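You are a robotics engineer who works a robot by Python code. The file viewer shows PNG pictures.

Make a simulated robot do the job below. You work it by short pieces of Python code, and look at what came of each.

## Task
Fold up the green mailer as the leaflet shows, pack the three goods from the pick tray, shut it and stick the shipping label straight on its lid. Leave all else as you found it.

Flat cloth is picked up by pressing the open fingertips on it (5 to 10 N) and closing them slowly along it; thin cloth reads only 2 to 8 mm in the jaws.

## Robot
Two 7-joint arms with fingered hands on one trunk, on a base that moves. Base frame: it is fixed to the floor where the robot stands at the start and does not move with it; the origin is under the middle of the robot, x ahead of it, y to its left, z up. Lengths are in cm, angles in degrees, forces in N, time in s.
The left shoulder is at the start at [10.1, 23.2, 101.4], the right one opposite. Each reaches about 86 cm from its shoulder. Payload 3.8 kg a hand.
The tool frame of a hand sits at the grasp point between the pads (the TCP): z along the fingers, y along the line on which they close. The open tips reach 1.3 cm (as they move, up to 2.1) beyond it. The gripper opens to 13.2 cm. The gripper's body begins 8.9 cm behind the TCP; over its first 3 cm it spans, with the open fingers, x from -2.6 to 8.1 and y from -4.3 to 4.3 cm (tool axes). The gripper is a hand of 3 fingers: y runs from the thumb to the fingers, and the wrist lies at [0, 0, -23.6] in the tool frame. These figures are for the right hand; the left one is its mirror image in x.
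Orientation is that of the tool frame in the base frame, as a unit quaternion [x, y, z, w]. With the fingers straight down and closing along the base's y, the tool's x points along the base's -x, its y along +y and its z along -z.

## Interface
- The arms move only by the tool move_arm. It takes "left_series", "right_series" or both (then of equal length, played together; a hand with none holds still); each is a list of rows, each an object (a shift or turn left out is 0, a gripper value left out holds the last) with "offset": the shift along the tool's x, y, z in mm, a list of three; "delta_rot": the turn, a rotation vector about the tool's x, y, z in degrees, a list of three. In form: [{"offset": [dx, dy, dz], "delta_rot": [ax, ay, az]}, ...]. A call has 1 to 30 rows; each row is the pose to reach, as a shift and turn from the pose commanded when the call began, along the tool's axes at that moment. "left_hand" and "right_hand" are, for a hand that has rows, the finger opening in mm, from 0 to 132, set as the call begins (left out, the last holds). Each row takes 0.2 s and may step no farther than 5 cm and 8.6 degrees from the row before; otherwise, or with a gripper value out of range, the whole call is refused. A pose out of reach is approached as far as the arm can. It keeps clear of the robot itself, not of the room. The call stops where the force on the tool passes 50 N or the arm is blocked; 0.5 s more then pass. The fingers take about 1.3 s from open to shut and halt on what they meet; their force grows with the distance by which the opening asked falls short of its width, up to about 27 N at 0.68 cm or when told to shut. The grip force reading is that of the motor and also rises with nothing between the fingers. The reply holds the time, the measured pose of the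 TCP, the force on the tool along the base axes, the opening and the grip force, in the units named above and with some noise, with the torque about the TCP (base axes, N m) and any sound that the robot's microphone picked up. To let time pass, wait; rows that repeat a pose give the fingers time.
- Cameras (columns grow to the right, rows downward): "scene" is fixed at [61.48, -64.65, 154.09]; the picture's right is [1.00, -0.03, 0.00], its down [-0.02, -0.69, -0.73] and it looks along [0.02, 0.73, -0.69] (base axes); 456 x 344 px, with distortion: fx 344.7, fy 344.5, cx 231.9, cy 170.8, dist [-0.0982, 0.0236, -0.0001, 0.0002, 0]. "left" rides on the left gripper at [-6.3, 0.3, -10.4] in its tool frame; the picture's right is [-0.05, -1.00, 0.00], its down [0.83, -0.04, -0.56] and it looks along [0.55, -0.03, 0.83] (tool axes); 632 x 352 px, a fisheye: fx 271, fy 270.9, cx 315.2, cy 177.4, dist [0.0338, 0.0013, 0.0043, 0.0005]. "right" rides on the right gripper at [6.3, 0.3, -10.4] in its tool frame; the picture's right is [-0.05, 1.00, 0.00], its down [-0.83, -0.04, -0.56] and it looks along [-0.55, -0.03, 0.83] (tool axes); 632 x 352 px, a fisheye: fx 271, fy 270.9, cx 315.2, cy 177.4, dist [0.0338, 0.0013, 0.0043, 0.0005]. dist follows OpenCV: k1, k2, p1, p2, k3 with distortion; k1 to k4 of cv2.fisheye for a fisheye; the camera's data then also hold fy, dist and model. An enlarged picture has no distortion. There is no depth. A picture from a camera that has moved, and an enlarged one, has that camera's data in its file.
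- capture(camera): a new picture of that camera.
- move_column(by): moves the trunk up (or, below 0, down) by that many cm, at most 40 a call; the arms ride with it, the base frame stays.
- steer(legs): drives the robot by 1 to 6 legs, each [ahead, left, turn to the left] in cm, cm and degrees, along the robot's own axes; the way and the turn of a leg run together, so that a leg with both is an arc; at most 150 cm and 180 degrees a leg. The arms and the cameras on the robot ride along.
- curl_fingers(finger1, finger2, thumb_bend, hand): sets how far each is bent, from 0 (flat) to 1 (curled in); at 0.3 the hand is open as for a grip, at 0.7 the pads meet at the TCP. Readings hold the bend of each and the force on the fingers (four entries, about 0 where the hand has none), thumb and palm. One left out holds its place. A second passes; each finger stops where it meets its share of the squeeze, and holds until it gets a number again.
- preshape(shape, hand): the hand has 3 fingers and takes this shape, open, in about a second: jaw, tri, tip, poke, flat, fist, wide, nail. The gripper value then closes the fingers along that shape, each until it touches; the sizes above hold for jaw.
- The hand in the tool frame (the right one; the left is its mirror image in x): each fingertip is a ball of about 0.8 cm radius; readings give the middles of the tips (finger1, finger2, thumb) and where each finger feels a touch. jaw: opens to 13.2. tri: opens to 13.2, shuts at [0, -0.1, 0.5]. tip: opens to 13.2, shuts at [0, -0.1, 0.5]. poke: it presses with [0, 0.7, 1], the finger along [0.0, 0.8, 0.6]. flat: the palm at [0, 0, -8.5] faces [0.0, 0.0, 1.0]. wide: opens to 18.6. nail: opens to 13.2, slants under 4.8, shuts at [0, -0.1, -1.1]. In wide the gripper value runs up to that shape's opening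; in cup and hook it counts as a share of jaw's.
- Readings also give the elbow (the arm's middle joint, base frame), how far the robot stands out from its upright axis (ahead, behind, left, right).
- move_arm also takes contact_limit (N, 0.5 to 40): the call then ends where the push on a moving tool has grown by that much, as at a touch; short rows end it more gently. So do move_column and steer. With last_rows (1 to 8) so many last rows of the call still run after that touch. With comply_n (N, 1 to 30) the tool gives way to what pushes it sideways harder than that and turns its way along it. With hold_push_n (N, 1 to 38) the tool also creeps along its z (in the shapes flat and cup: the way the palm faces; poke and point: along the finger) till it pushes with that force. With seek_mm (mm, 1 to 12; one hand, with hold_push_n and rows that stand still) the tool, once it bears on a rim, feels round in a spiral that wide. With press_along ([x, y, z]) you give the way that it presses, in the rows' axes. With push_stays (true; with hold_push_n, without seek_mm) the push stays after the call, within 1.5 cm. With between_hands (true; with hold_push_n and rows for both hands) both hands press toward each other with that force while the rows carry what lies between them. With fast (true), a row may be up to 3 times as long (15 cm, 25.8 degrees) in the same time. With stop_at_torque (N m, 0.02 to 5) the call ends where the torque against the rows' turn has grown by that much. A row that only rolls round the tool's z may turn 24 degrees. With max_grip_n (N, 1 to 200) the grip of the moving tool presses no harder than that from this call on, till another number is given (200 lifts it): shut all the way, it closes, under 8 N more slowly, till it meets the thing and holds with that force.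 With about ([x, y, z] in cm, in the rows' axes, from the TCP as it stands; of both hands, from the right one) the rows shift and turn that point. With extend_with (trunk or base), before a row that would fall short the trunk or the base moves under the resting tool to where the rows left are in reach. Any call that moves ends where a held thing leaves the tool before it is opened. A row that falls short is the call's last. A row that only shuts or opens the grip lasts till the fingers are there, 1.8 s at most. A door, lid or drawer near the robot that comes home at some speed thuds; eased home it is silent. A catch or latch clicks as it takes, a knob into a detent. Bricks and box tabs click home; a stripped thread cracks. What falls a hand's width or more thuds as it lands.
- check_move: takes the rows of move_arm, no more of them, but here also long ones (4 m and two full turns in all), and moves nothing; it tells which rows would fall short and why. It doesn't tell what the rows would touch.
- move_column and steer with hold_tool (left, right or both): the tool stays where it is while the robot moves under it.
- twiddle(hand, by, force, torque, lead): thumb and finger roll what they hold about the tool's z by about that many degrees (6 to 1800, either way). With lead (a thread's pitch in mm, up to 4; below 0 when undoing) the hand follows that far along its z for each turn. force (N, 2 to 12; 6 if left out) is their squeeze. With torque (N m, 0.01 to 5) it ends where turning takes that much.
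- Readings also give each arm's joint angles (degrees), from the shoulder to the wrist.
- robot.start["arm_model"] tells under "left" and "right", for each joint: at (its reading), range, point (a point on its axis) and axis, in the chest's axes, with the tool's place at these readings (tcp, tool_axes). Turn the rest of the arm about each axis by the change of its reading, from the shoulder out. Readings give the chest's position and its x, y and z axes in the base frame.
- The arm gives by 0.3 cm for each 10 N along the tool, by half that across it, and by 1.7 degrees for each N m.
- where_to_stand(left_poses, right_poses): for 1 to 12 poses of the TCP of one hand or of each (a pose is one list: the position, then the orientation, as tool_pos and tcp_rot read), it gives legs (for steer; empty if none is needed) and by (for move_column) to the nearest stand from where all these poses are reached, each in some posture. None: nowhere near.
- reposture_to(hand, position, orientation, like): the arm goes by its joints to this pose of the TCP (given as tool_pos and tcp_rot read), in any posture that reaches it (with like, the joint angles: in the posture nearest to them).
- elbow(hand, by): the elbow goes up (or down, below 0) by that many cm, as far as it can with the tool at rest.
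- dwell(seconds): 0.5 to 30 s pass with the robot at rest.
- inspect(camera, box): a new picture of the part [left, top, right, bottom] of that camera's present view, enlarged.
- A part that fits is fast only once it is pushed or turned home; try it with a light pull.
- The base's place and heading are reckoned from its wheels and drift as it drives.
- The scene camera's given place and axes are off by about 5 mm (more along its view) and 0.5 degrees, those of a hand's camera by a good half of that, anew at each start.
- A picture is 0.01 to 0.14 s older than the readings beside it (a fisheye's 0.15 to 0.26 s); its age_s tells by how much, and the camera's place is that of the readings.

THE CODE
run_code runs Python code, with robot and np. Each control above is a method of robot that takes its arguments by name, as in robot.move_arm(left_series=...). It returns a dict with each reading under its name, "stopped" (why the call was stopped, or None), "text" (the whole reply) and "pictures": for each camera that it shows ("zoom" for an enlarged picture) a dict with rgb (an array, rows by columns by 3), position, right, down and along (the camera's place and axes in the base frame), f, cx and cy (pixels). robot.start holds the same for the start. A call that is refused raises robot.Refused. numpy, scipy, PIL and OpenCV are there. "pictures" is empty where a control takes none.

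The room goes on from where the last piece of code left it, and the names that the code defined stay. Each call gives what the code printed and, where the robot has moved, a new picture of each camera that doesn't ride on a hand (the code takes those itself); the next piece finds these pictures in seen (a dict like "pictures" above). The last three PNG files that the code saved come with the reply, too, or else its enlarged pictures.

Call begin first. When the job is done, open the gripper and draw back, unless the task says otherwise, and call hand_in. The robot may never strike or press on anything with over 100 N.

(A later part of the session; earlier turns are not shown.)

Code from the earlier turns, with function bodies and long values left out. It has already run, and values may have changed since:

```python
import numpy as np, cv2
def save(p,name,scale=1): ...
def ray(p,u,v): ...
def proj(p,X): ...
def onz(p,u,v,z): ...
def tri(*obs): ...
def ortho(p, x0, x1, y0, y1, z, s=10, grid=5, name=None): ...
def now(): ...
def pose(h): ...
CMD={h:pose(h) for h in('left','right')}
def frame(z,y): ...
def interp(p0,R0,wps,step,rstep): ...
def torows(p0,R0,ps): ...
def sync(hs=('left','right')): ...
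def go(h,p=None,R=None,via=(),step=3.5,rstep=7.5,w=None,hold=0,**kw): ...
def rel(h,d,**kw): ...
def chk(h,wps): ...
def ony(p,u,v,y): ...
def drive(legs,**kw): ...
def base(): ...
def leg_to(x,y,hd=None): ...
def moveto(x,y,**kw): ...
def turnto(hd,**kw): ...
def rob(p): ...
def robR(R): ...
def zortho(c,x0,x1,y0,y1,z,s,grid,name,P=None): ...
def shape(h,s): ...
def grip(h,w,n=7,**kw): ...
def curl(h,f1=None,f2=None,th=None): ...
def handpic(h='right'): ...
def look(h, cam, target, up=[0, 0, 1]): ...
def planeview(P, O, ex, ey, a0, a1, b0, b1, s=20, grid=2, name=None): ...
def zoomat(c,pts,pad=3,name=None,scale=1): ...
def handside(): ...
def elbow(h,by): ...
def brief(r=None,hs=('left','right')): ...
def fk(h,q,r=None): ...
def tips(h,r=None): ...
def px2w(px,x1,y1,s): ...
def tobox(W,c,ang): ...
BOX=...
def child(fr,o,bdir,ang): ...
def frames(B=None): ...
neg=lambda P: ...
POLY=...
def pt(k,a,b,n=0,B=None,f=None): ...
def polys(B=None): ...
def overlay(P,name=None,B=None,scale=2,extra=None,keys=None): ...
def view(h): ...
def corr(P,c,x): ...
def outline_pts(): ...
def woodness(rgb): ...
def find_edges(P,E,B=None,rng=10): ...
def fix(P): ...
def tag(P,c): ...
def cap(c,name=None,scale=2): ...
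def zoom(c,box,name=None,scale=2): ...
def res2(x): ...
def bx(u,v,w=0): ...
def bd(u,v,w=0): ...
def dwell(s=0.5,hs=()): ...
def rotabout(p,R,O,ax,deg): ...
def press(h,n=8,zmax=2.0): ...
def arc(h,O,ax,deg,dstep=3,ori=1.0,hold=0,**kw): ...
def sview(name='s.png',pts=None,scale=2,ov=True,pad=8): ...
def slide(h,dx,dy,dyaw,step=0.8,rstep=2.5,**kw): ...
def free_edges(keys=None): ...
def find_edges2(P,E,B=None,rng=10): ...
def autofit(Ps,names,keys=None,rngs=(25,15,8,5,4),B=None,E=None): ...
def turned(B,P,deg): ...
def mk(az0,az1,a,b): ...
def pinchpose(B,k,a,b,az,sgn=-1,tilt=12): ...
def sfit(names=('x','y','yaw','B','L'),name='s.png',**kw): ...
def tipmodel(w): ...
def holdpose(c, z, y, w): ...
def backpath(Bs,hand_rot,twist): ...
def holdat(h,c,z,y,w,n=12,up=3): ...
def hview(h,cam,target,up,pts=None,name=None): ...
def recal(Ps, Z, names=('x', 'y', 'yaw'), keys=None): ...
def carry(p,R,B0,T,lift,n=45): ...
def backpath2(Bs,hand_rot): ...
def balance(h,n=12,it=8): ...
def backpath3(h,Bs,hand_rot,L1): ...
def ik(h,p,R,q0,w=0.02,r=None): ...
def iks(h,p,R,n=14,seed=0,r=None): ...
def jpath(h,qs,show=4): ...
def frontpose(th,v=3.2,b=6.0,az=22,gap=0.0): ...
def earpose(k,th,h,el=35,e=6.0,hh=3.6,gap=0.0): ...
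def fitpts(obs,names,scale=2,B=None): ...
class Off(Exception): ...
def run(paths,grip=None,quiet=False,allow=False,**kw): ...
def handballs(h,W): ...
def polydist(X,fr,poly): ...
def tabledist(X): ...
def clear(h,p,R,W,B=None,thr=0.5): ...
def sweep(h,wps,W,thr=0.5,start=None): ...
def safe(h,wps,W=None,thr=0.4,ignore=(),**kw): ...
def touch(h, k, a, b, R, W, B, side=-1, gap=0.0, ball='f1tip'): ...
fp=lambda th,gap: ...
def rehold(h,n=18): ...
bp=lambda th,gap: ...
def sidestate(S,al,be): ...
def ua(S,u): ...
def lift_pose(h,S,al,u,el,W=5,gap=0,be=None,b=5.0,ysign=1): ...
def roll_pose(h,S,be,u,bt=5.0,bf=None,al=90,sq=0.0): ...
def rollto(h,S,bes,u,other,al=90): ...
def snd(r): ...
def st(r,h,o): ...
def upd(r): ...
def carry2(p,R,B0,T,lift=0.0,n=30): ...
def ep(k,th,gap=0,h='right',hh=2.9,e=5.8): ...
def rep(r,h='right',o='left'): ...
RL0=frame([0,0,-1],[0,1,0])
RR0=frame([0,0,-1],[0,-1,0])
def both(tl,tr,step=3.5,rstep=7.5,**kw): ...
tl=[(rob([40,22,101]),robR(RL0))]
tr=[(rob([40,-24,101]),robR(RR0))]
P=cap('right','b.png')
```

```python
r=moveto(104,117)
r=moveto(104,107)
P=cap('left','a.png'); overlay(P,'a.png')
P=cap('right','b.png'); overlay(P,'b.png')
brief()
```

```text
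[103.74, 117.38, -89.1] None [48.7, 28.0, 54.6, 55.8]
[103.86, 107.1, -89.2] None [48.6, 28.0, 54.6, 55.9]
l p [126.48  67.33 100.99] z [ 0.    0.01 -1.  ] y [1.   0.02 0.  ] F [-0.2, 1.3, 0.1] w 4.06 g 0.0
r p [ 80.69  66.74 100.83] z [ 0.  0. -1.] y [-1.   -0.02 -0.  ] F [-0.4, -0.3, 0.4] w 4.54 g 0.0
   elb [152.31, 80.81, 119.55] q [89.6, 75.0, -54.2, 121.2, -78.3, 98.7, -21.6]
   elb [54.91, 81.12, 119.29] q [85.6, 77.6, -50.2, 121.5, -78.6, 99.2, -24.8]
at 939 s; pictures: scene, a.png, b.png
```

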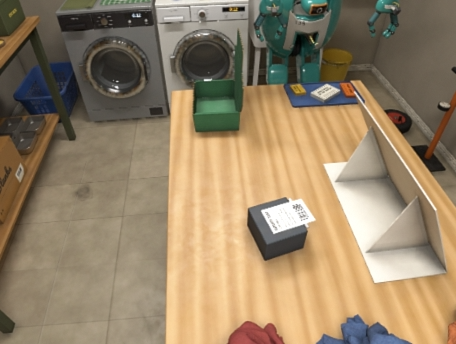

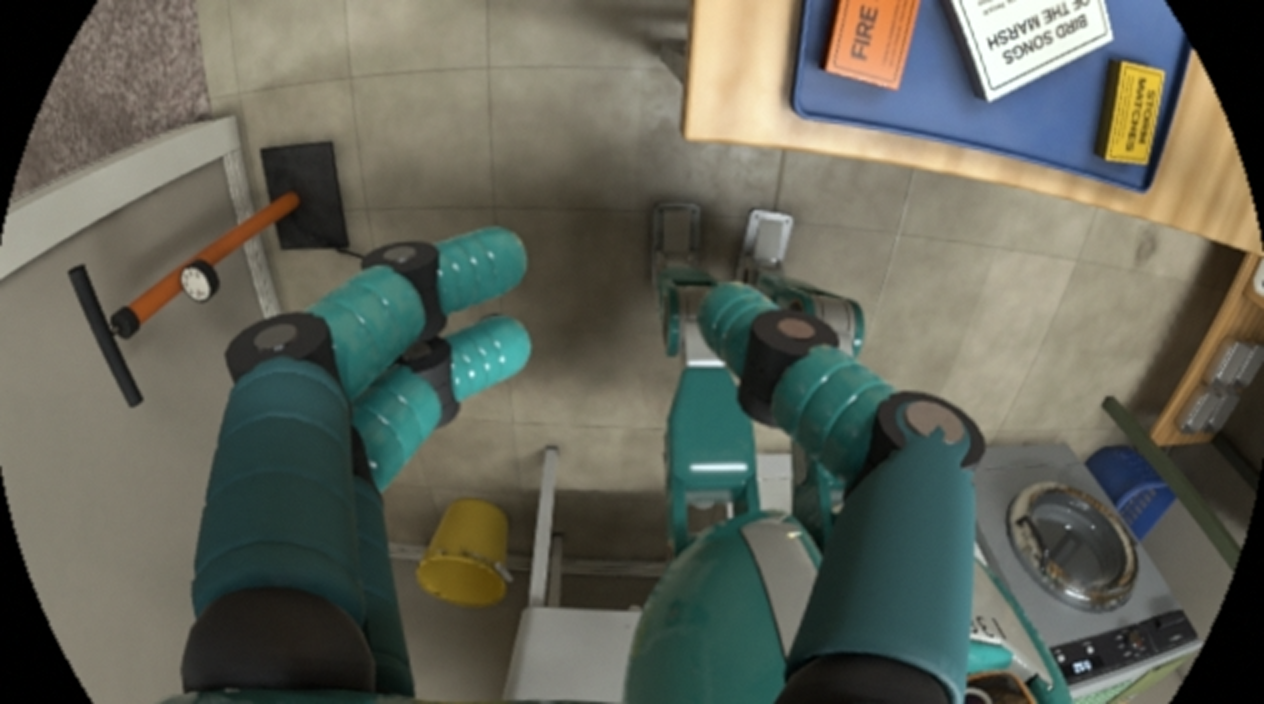

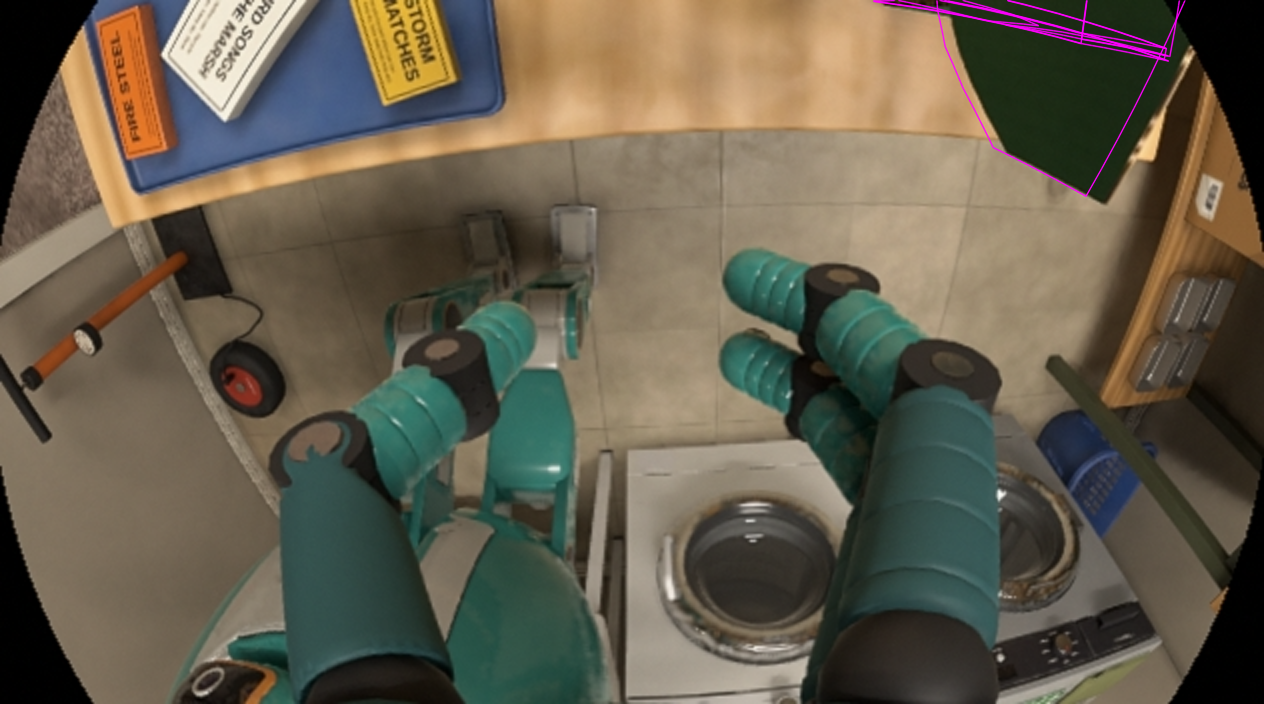

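```python
TP=np.array([[x,y,81] for x in (88,103,119) for y in (48,67)])
r=grip('right',110,n=3,quiet=True)
GV=[]
for c in ([96,60,106],[110,62,106]):
    p,R=look('right',np.array(c,float),[c[0]*0.6+103*0.4,60,81],[0,-1,0]); print(p,R.apply([0,0,1]))
    t=robot.check_move(right_series=torows(*CMD['right'],[(p,R)]))['text']; print(t[:60])
    go('right',p,R,quiet=True); dwell(0.5); brief(None,['right'])
    GV.append(zoomat('right',TP,pad=2,name='g%d.png'%len(GV)))
```

```text
[97.32 59.46 93.92] [ 0.09 -0.56 -0.83]
every row is in reach
right fingertips at the last pose, as 
r p [97.24 59.4  93.91] z [ 0.1  -0.55 -0.83] y [-1.   -0.04 -0.09] F [-0.2, 0.1, 0.4] w 11.03 g 0.1
   elb [65.62, 72.55, 111.49] q [84.4, 51.0, -64.1, 128.5, -130.4, 91.3, 2.2]
[108.63  60.5   94.01] [-0.09 -0.62 -0.78]
every row is in reach
right fingertips at the last pose, as 
r p [108.75  60.49  94.2 ] z [-0.09 -0.62 -0.78] y [-0.99 -0.04  0.14] F [0.1, -1.1, -0.8] w 11.03 g 0.1
   elb [81.71, 68.66, 116.86] q [105.3, 25.3, -81.4, 111.0, -126.3, 100.0, 12.8]
at 945 s; pictures: scene, g0.png, g1.png
```

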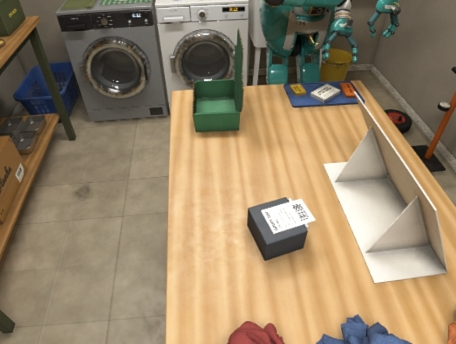

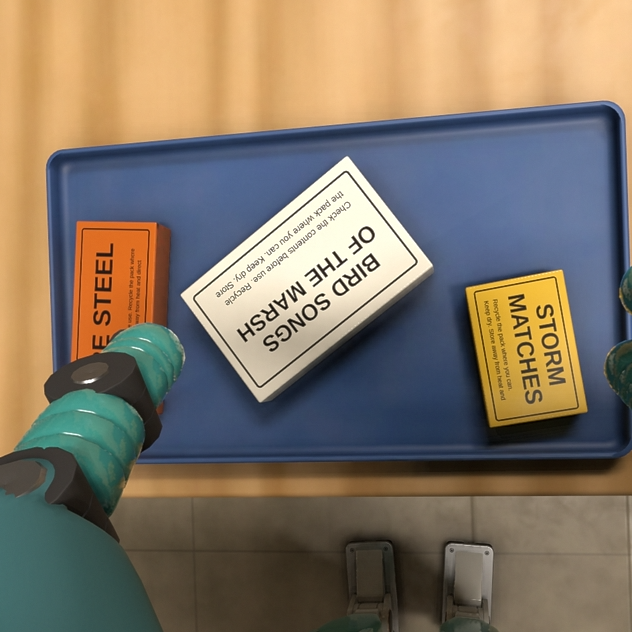

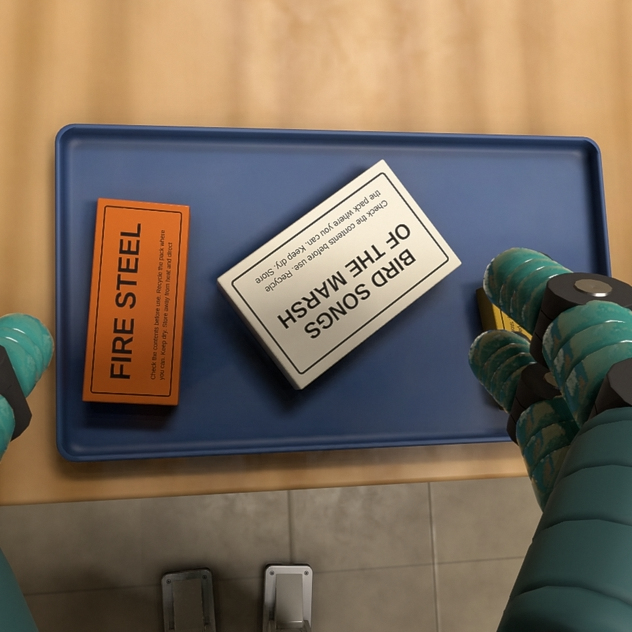

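```python
print(GV[0]['rgb'].shape)
C=[]
for a,b in zip([(348,155),(433,266),(260,402),(180,294)],[(382,159),(461,262),(300,389),(219,278)]):
    X,e=tri((GV[0],*a),(GV[1],*b)); print(X,e); C.append(X)
for a,b in zip([(77,222),(157,222)],[(98,198),(189,205)]): print('steel',tri((GV[0],*a),(GV[1],*b)))
print('match',tri((GV[0],465,287),(GV[1],484,287)))
print('tray',tri((GV[0],62,150),(GV[1],72,125)),tri((GV[0],608,101),(GV[1],588,138)))
def rect(X):
    X=np.array(X); a=(X[1]-X[0]+X[2]-X[3])/2; b=(X[3]-X[0]+X[2]-X[1])/2
    if np.linalg.norm(a)<np.linalg.norm(b): a,b=b,a
    print('centre',X.mean(0),'size',np.linalg.norm(a).round(2),np.linalg.norm(b).round(2),'long dir',np.degrees(np.arctan2(a[1],a[0])).round(1)); return X.mean(0),a/np.linalg.norm(a)
GC=rect(C)
for z in (82,82.4):
    rect([onz(GV[1],*q,z) for q in [(98,198),(189,205),(178,403),(83,400)]])
    rect([onz(GV[0],*q,z) for q in [(465,287),(562,269),(587,411),(490,427)]])
```

```text
(632, 632, 3)
[100.91  49.22  82.03] [0.05, 0.05]
[96.81 54.65 82.15] [0.11, 0.11]
[105.34  61.2   82.11] [0.06, 0.06]
[109.34  55.83  82.4 ] [0.07, 0.07]
steel (array([115.2 ,  51.95,  82.  ]), [0.08, 0.08])
steel (array([110.84,  52.08,  81.94]), [0.08, 0.08])
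match (array([95.28, 55.7 , 81.61]), [0.01, 0.01])
tray (array([116.77,  47.82,  81.09]), [0.05, 0.05]) (array([88.65, 47.05, 81.41]), [0.05, 0.05])
centre [103.1   55.23  82.18] size 10.73 6.75 long dir 37.8
centre [113.26  56.83  82.  ] size 9.79 4.4 long dir 87.4
centre [92.49 58.67 82.  ] size 6.69 4.5 long dir 99.9
centre [113.21  56.91  82.4 ] size 9.63 4.33 long dir 87.4
centre [92.54 58.68 82.4 ] size 6.58 4.42 long dir 99.9
at 945 s; pictures: none, as the robot has not moved
```

```python
def Ry(deg): return frame([0,0,-1],[np.cos(np.radians(deg)),np.sin(np.radians(deg)),0])
h='right'
G1=np.array([103.1,55.23,81.85]); R1=Ry(127.8); RB=Ry(90)
wp=[(G1+[0,0,6],R1),(G1,R1),(G1+[0,0,10],R1),(np.array([85,64,103.]),Ry(110)),(np.array([72,66,104.]),RB),(np.array([58,66,104.]),RB),(np.array([58,51,97.]),RB),(bx(-1.2,-3.8,1.7),RB)]
chk(h,wp); sweep(h,wp,7.5,0.8)
r=go(h,G1+[0,0,5],R1,w=88,quiet=True); dwell(0.5); brief(None,['right'])
P=cap('right','a.png')
Z=zoom('scene',[275,45,375,120],'c.png')
def gfit(P,px,z,scale=2): return rect([onz(P,(a+0.5)/scale-0.5,(b+0.5)/scale-0.5,z) for a,b in px])
```

```text
every row is in reach
right fingertips at the last pose, as now bent (base frame): [[59.0, 56.1, 81.3], [61.4, 56.1, 81.2], [60.2, 43.4, 81.4]]
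sweep right {'table': (0.5, 'f1tip', 23, 118), 'TR': (0.1, 'f11', 115, 118), 'IR': (0.1, 'f11', 115, 118), 'SR': (0.7, 'f11', 115, 118), 'base': (0.3, 'f1tip', 117, 118)}
r p [102.95  55.31  86.86] z [ 0. -0. -1.] y [-0.61  0.79 -0.  ] F [0.2, 0.6, -0.9] w 8.52 g 0.0
   elb [76.91, 69.37, 109.65] q [89.2, 30.0, -63.6, 80.2, -103.2, 93.5, 29.3]
at 948 s; pictures: scene, a.png, c.png
```

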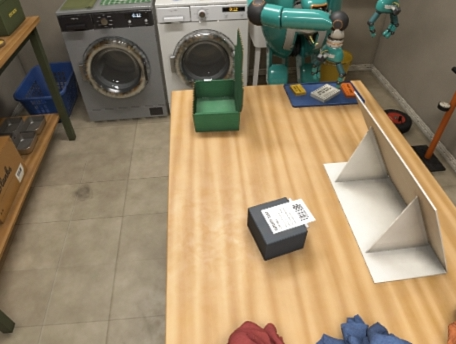

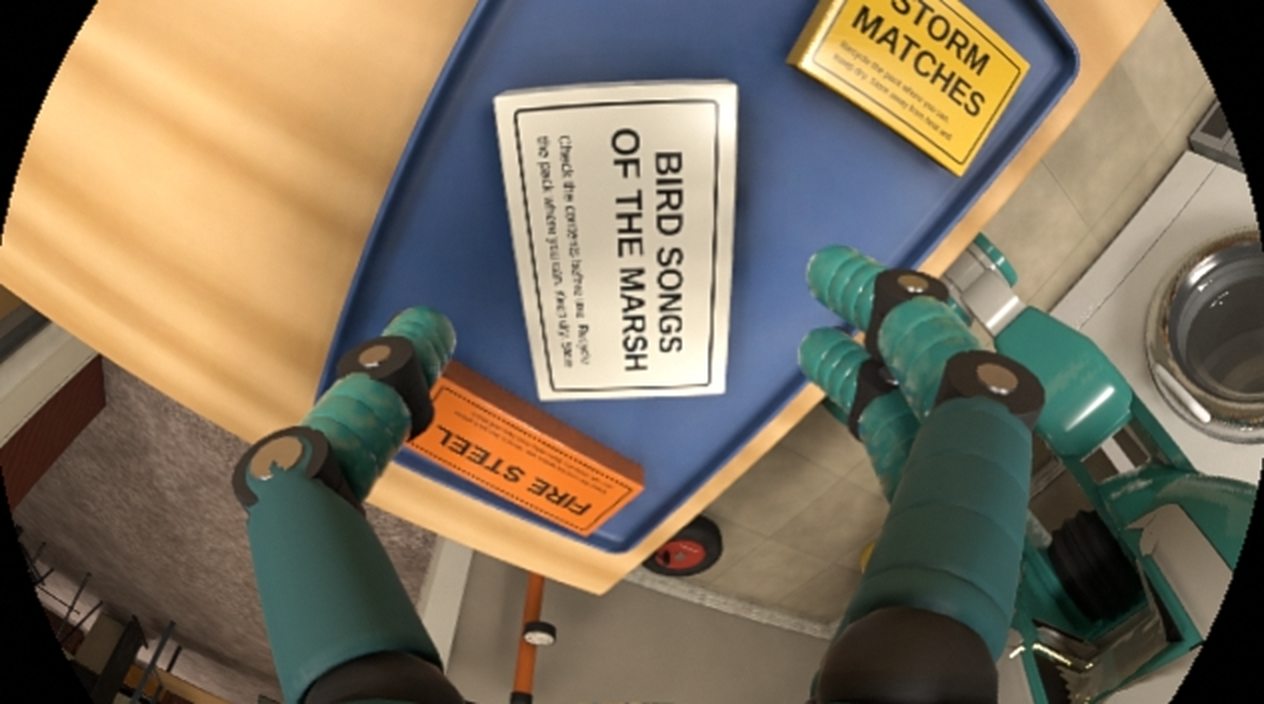

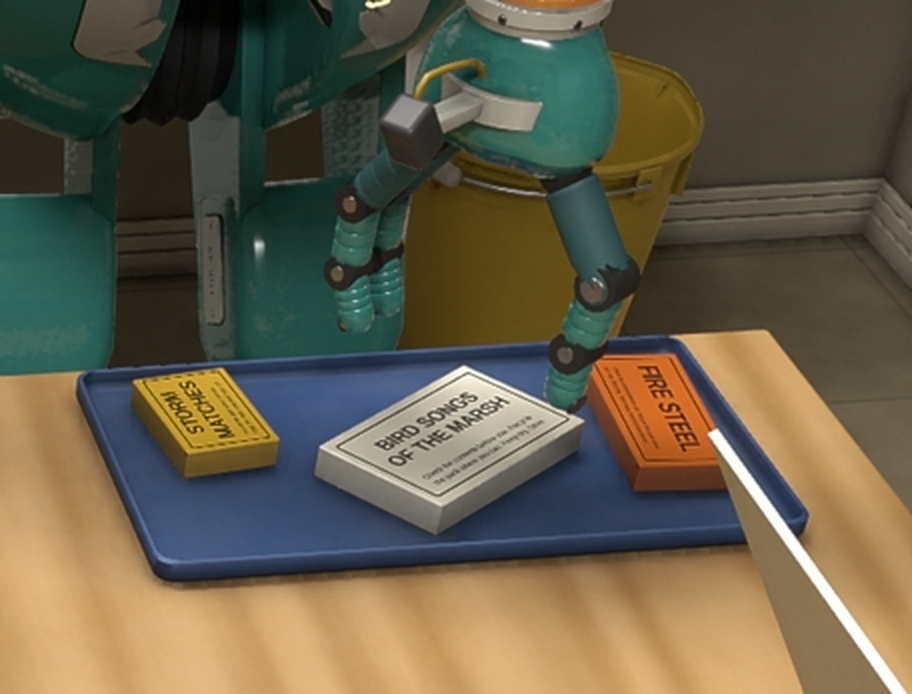

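```python
gfit(P,[(495,98),(738,84),(724,392),(541,401)],82.1)
def pick(h,G,R,n=10):
    go(h,G+[0,0,0.7],R,quiet=True,step=1.5)
    ps=interp(*CMD[h],[(G+[0,0,-0.5],R)],0.15,3)
    r=run({h:ps},quiet=True,contact_limit=3); sync([h]); print('touch',pose(h)[0],r['stopped'],r[h+'_finger forces'])
    p=pose(h)[0]; go(h,np.array([G[0],G[1],p[2]+0.2]),R,quiet=True)
    r=grip(h,0,n=7,max_grip_n=n,quiet=True); rep(r,h); print(r[h+'_fingertips']); return pose(h)[0][2]
zg=pick(h,G1,R1)
r=go(h,G1+[0,0,8],R1,step=1.2,quiet=True); rep(r)
P=cap('right','a.png')
Z=zoom('scene',[275,45,375,120],'c.png')
```

```text
centre [103.07  55.39  82.1 ] size 10.59 6.67 long dir 37.4
  NOTE> stopped in row 7 (right hand): the force on the tool changed by as much as was asked; the commanded pose now lies on the row's line, as far along as the tool got
touch [103.19  55.34  81.82] stopped in row 7 (right hand): the force on the tool changed by as much as was asked; the commanded pose now lies on the row's line, as far along as the tool got [0.4, 0.0, 0.0, 0.0, 0.0, 0.1]
6.39 [4.6, 4.7, 0.0, 0.0, 9.5, 0.0] [-0.3, 0.1, 0.9] other [-0.1, -0.2, -1.0] None []
[[1.17, 3.93, 0.47], [-1.22, 3.79, 0.51], [-0.02, -4.36, 0.4]]
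6.39 [4.7, 4.8, 0.0, 0.1, 9.4, 0.0] [-0.1, -0.1, -0.1] other [0.0, 0.1, -0.5] None []
at 956 s; pictures: scene, a.png, c.png
```

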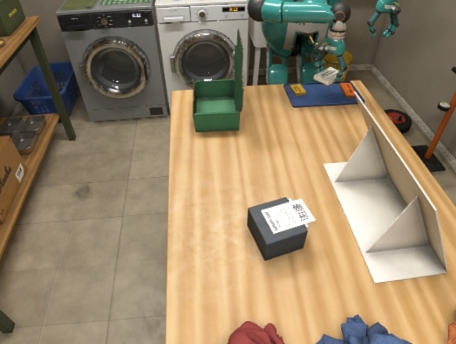

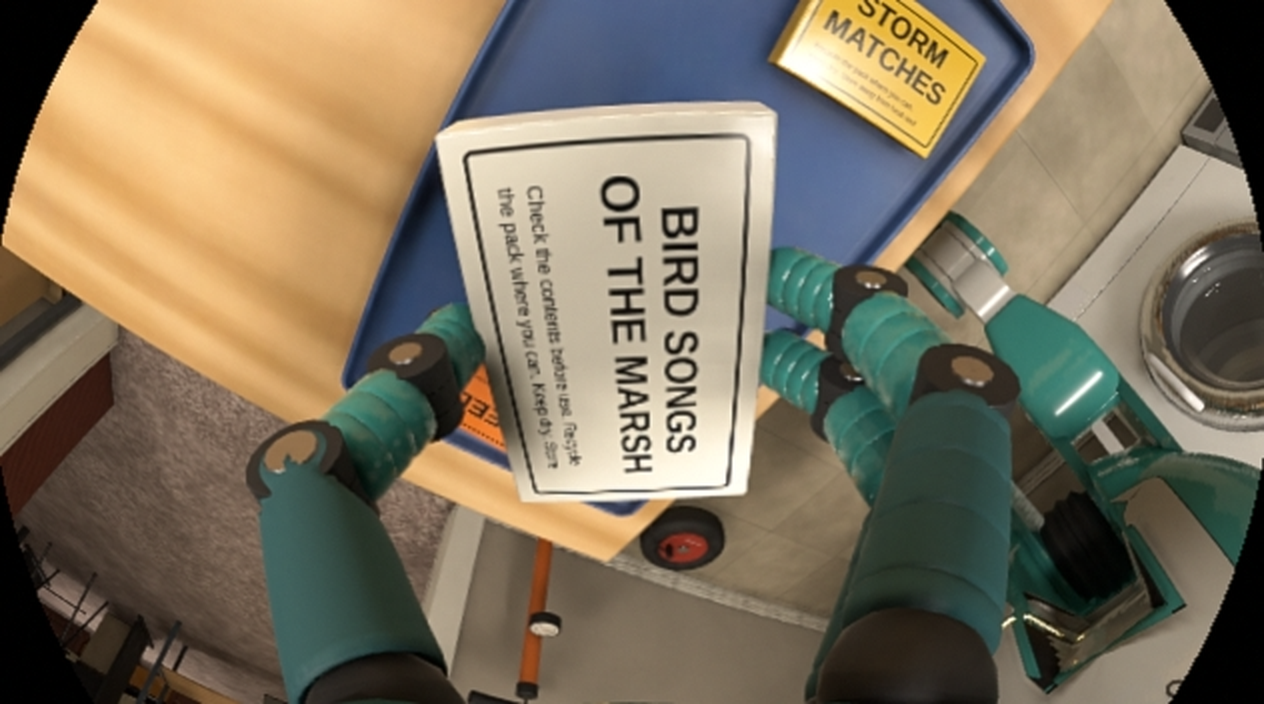

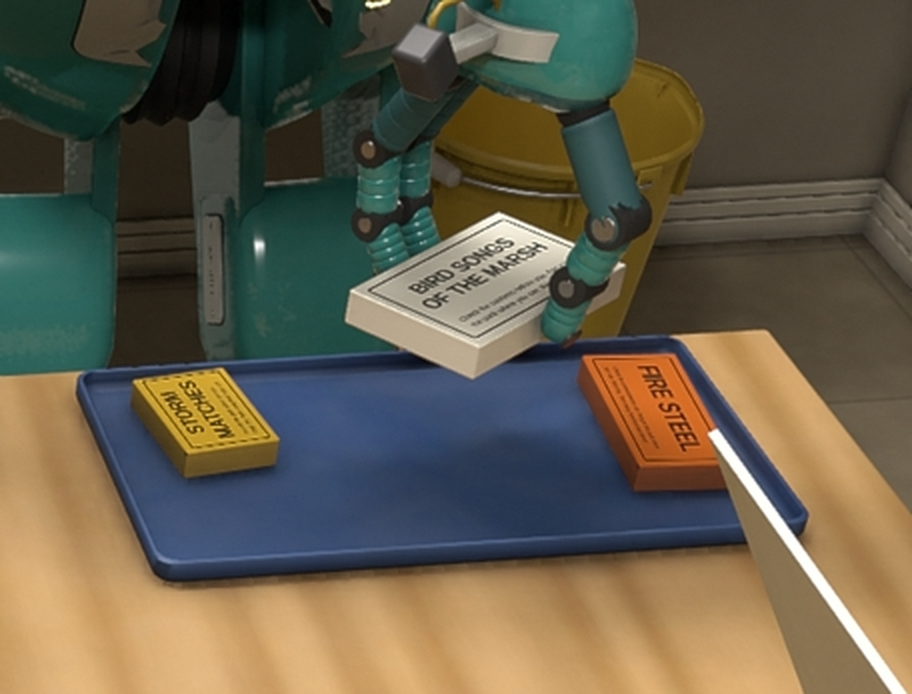

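```python
r=go(h,[85,65,103.],Ry(110),via=[(np.array([100,58,98.]),Ry(120))],step=2.5,quiet=True); brief(r,['right'])
r=go(h,[70,67,104.],RB,step=2.5,quiet=True); brief(r,['right'])
r=go(h,[57,66,104.],RB,step=2.5,quiet=True); brief(r,['right'])
r=go(h,[57,50,99.],RB,step=2.5,quiet=True); brief(r,['right']); dwell(0.5)
P=cap('right'); overlay(P,'a.png')
Z=zoom('scene',[170,0,280,140],'c.png')
```

```text
r p [ 84.99  65.11 103.13] z [-0.  0. -1.] y [-0.34  0.94  0.  ] F [-0.1, -0.2, -0.4] w 6.38 g 9.7
   elb [58.64, 77.24, 119.67] q [93.0, 69.5, -53.4, 116.3, -77.8, 102.0, 50.8]
r p [ 70.06  67.13 104.07] z [-0. -0. -1.] y [ 0.  1. -0.] F [0.0, 0.6, -0.8] w 6.38 g 10.2
   elb [50.83, 89.83, 123.48] q [83.3, 96.0, -50.2, 117.4, -72.9, 96.7, 46.0]
r p [ 57.01  66.3  104.03] z [ 0.  0. -1.] y [0. 1. 0.] F [1.0, 0.0, -0.9] w 6.38 g 10.2
   elb [49.77, 95.57, 124.86] q [74.9, 107.0, -51.6, 102.2, -72.5, 93.0, 19.4]
r p [56.74 50.02 98.98] z [-0.  0. -1.] y [0. 1. 0.] F [0.0, -0.9, -1.0] w 6.38 g 10.1
   elb [56.08, 79.73, 118.25] q [87.6, 74.9, -58.1, 60.8, -90.0, 98.2, 7.1]
at 964 s; pictures: scene, a.png, c.png
```

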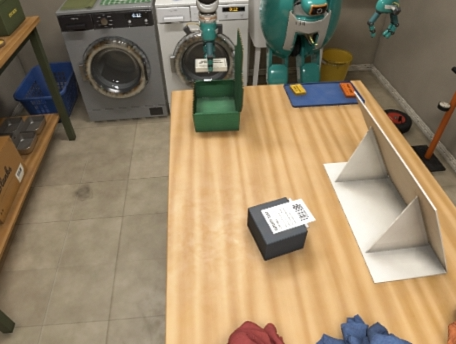

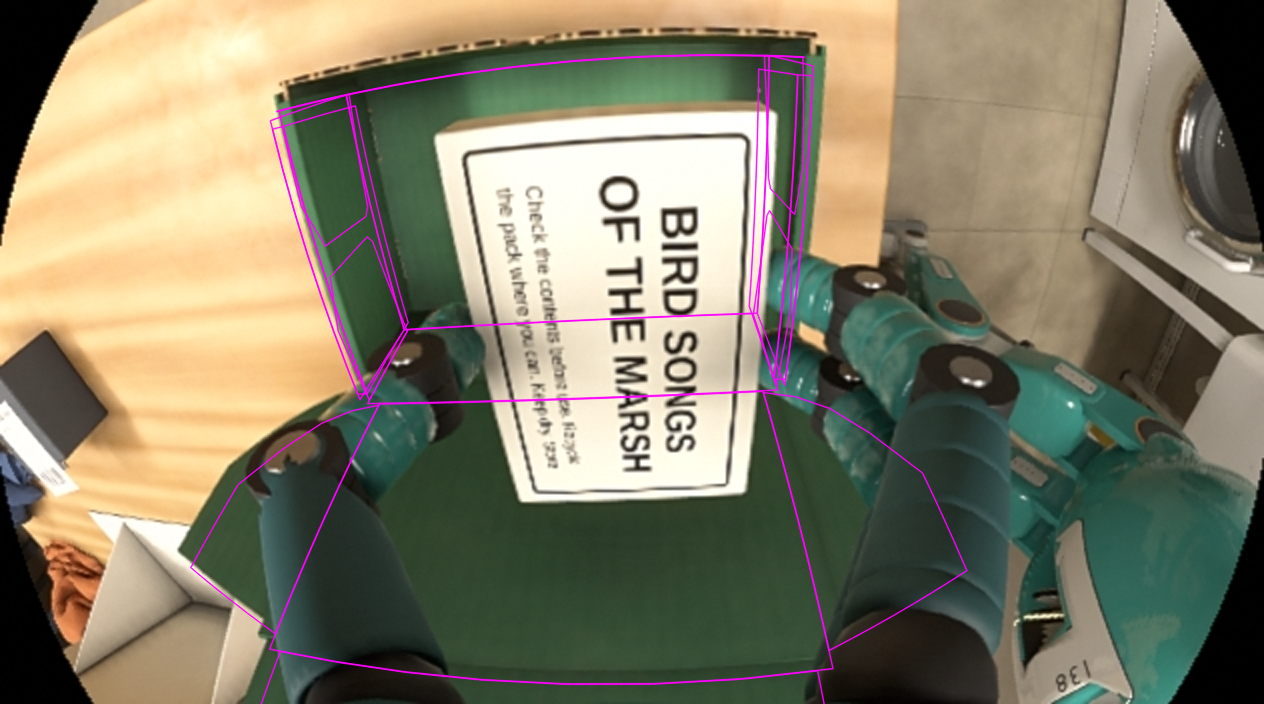

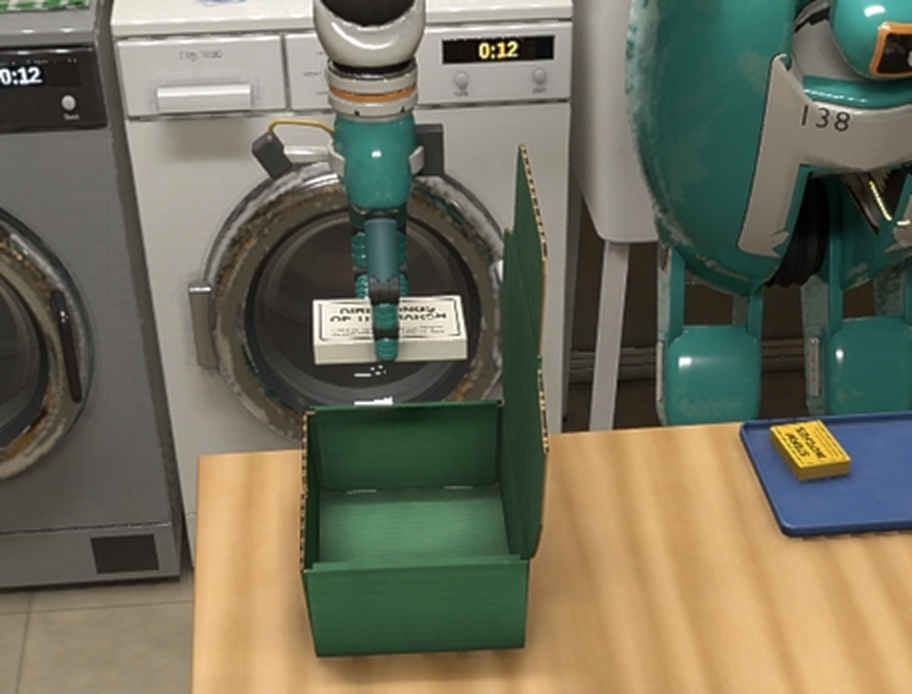

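```python
print(POLY['SL'],POLY['SR'])
BOX_old=dict(BOX)
fitpts([(P,[('F',-11.3,7.35,283,85),('F',11.3,7.35,813,34),('DL',-11.75,6.5,179,550),('DL',-6.4,6.5,228,466),('L',10.5,14.8,259,637)])],['x','y','yaw','L'])
overlay(P,'a.png')
```

```text
[(-7.78, 0), (-7.78, 7.57), (7.78, 7.57), (7.78, 0)] [(-7.78, 0), (-7.78, 7.57), (7.78, 7.57), (7.78, 0)]
{'x': 57.96, 'y': 46.33, 'yaw': -180.77, 'L': 0.44} res [0.25 0.11 0.05 0.11 0.11]
at 964 s; pictures: a.png
```

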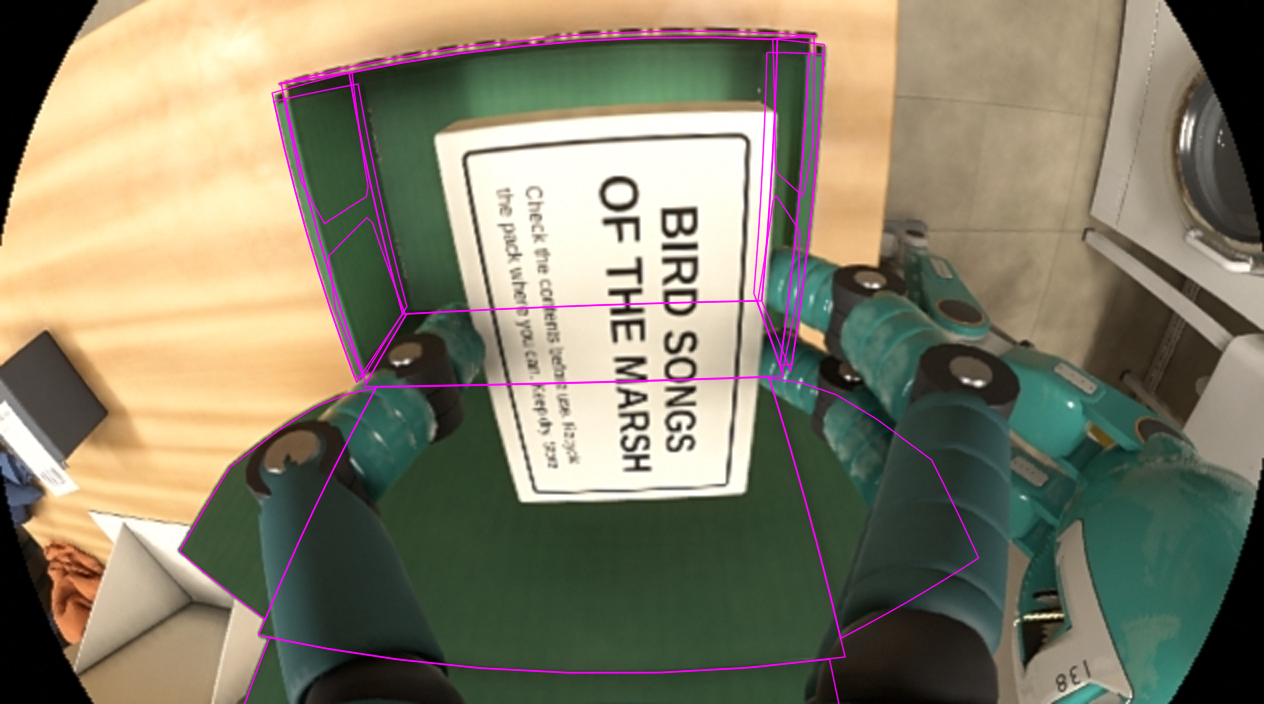

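```python
RB=frame([0,0,-1],bd(0,-1))
def place(h,u,v,w,R,Wopen,up=11):
    T=bx(u,v,w); sweep(h,[(bx(u+0.6,v,11),R),(T,R)],Wopen/10,0.6)
    go(h,T+[0,0,0.9],R,via=[(bx(u+0.6,v,11),R)],step=1.8,quiet=True)
    ps=interp(*CMD[h],[(T+[0,0,-0.8],R)],0.15,3)
    r=run({h:ps},quiet=True,contact_limit=3); sync([h]); print('touch',pose(h)[0],bool(r['stopped']),r[h+'_force'])
    r=grip(h,Wopen,n=4,quiet=True,allow=True); rep(r,h)
    r=go(h,bx(u+0.8,v,up),R,via=[(T+[0,0,3],R)],step=1.5,quiet=True); rep(r,h)
print(zg)
place(h,-1.3,-3.4,1.65,RB,76)
P=cap('right'); overlay(P,'a.png')
```

```text
81.99
sweep right {'base': (0.2, 'f1tip', 18, 19), 'table': (0.4, 'f1tip', 18, 19)}
  NOTE> stopped in row 8 (right hand): the force on the tool changed by as much as was asked; the commanded pose now lies on the row's line, as far along as the tool got
touch [59.18 49.88 81.82] True [0.1, -0.7, 0.3]
7.63 [0.0, 0.0, 0.0, 0.1, 0.1, 0.0] [0.5, -0.5, -0.2] other [0.2, -0.7, 0.0] None []
7.63 [0.0, 0.0, 0.0, 0.0, 0.0, 0.0] [0.3, 0.0, -0.3] other [-0.1, -0.3, -0.4] None []
at 972 s; pictures: scene, a.png
```

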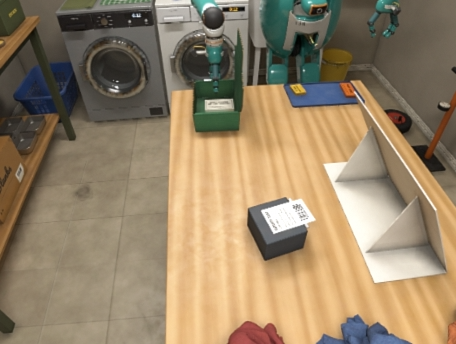

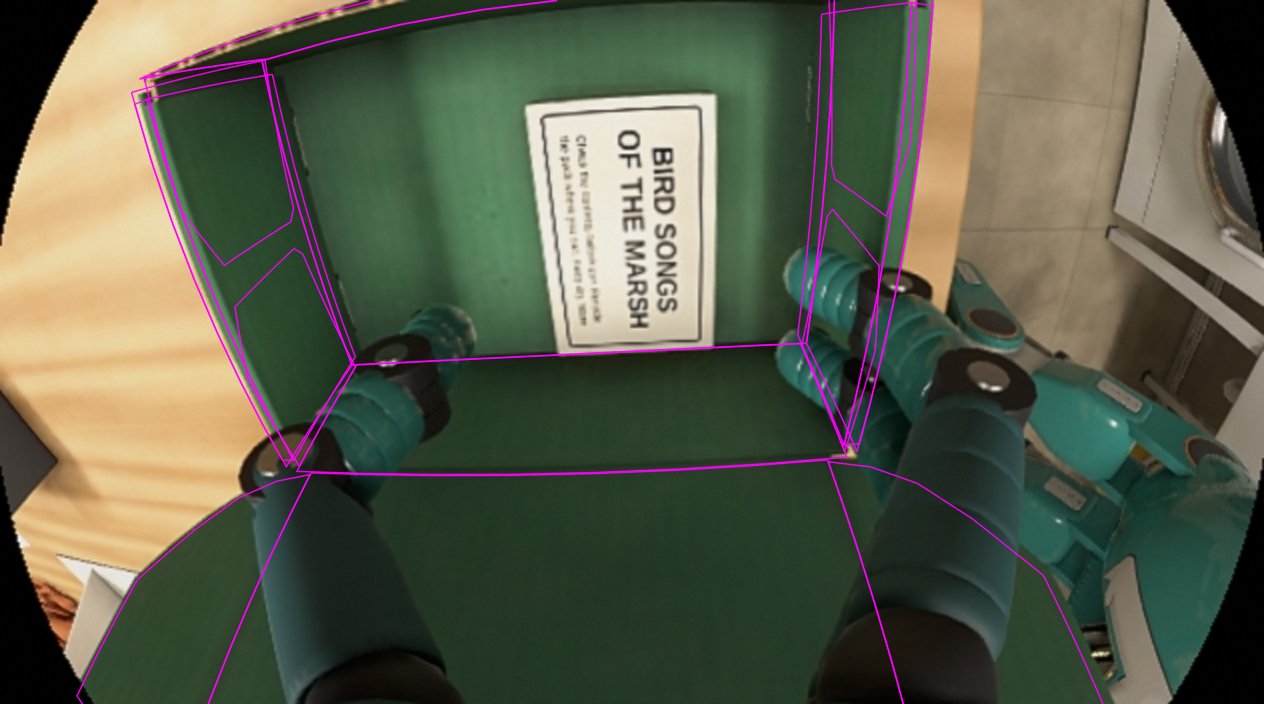

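```python
def tobox(u,v): 
    X=bx(u+2.0,v,18.5)
    return [(np.array([85,65,103.]),Ry(110)),(np.array([70,67,104.]),RB),(np.array([56,66,104.]),RB),(X,RB)]
c,a=gfit(P,[(526,104),(717,94),(713,346),(559,353)],81.95)
print('in box',(c-bx(0,0,0))@bd(1,0),(c-bx(0,0,0))@bd(0,1))
W=tobox(-1.3,-3.4)[::-1]
go(h,*W[-1],via=W[:-1],step=3,quiet=True)
G2=np.array([113.2,56.85,81.85]); R2=Ry(177.4)
r=go(h,G2+[0,0,4],R2,via=[(np.array([102,59,97.]),Ry(150))],w=58,quiet=True); dwell(0.5); brief(None,['right'])
P=cap('right','a.png')
```

```text
centre [59.21 49.69 81.95] size 10.57 6.72 long dir -0.9
in box -1.207392779464673 -3.375257360189853
r p [113.05  56.56  85.88] z [ 0.01  0.   -1.  ] y [-1.    0.05 -0.01] F [-0.3, -0.3, -0.2] w 5.76 g 0.0
   elb [86.06, 69.51, 111.29] q [98.2, 15.6, -72.6, 65.2, -98.0, 87.0, -17.1]
at 980 s; pictures: scene, a.png
```

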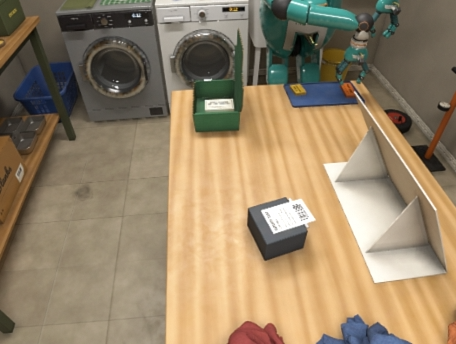

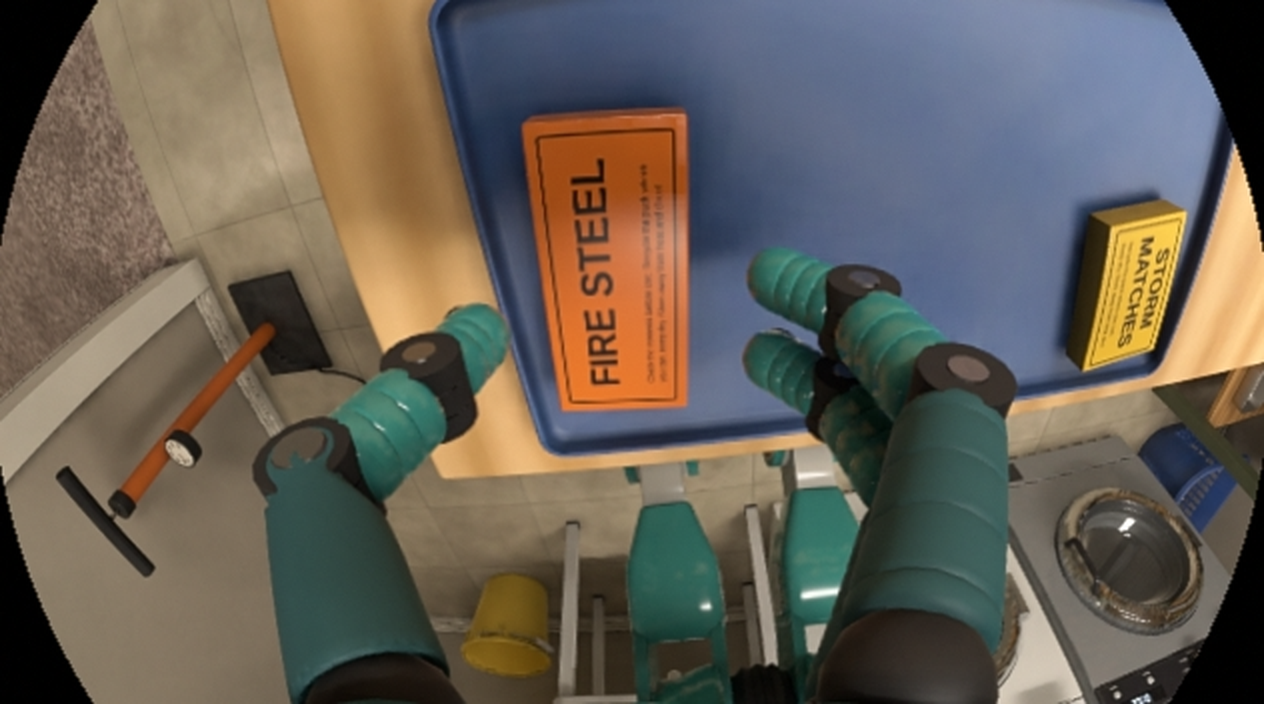

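```python
c,a=gfit(P,[(523,123),(687,113),(687,406),(561,409)],82.0)
for px in [(476,250),(484,250),(492,250),(500,250)]: print(onz(P,px[0]/2-0.25,px[1]/2-0.25,81.15))
print(now()['right_fingertips'], tips('right'))
Z=zoom('right',[215,60,355,230],'b.png')
```

```text
centre [113.4   56.66  82.  ] size 9.63 4.31 long dir 86.9
[117.64  55.51  81.15]
[117.38  55.55  81.15]
[117.13  55.58  81.15]
[116.88  55.61  81.15]
[[1.28, 3.59, 0.55], [-1.27, 3.72, 0.47], [0.05, -3.83, 0.42]] [[109.41  55.45  85.31]
 [109.39  58.    85.39]
 [116.88  56.34  85.48]]
at 980 s; pictures: b.png
```

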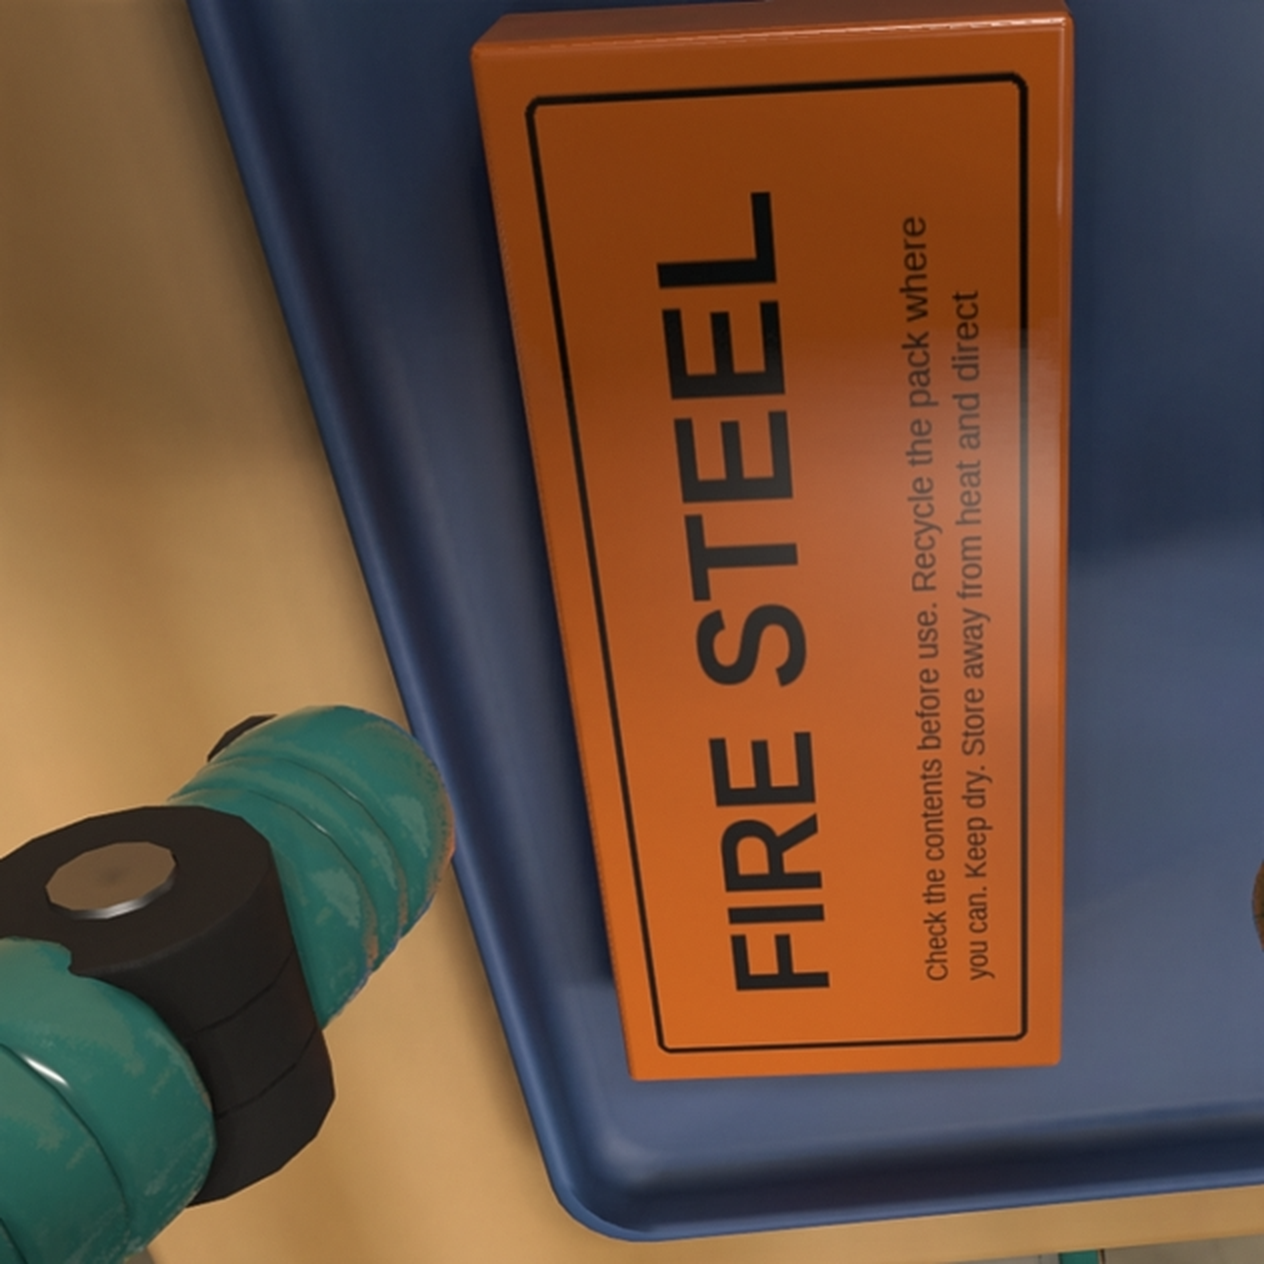

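```python
p=pose(h)[0]; d=116.52-tips(h)[2][0]; G2=np.array([CMD[h][0][0]+d,56.8,82.0])
go(h,G2+[0,0,1.8],R2,quiet=True,step=1); print(tips(h))
ps=interp(*CMD[h],[(G2,R2)],0.2,3)
r=run({h:ps+[ps[-1]]},quiet=True,contact_limit=3); sync([h]); print('touch',pose(h)[0],r['stopped'],r[h+'_finger forces'],tips(h))
P=cap('right','a.png')
```

```text
[[109.19  55.36  83.42]
 [109.19  57.91  83.5 ]
 [116.66  56.23  83.57]]
touch [112.9   56.6   82.15] None [0.0, 0.0, 0.0, 0.0, 0.3, 0.1] [[109.25  55.5   81.59]
 [109.25  58.05  81.67]
 [116.72  56.37  81.74]]
at 983 s; pictures: scene, a.png
```

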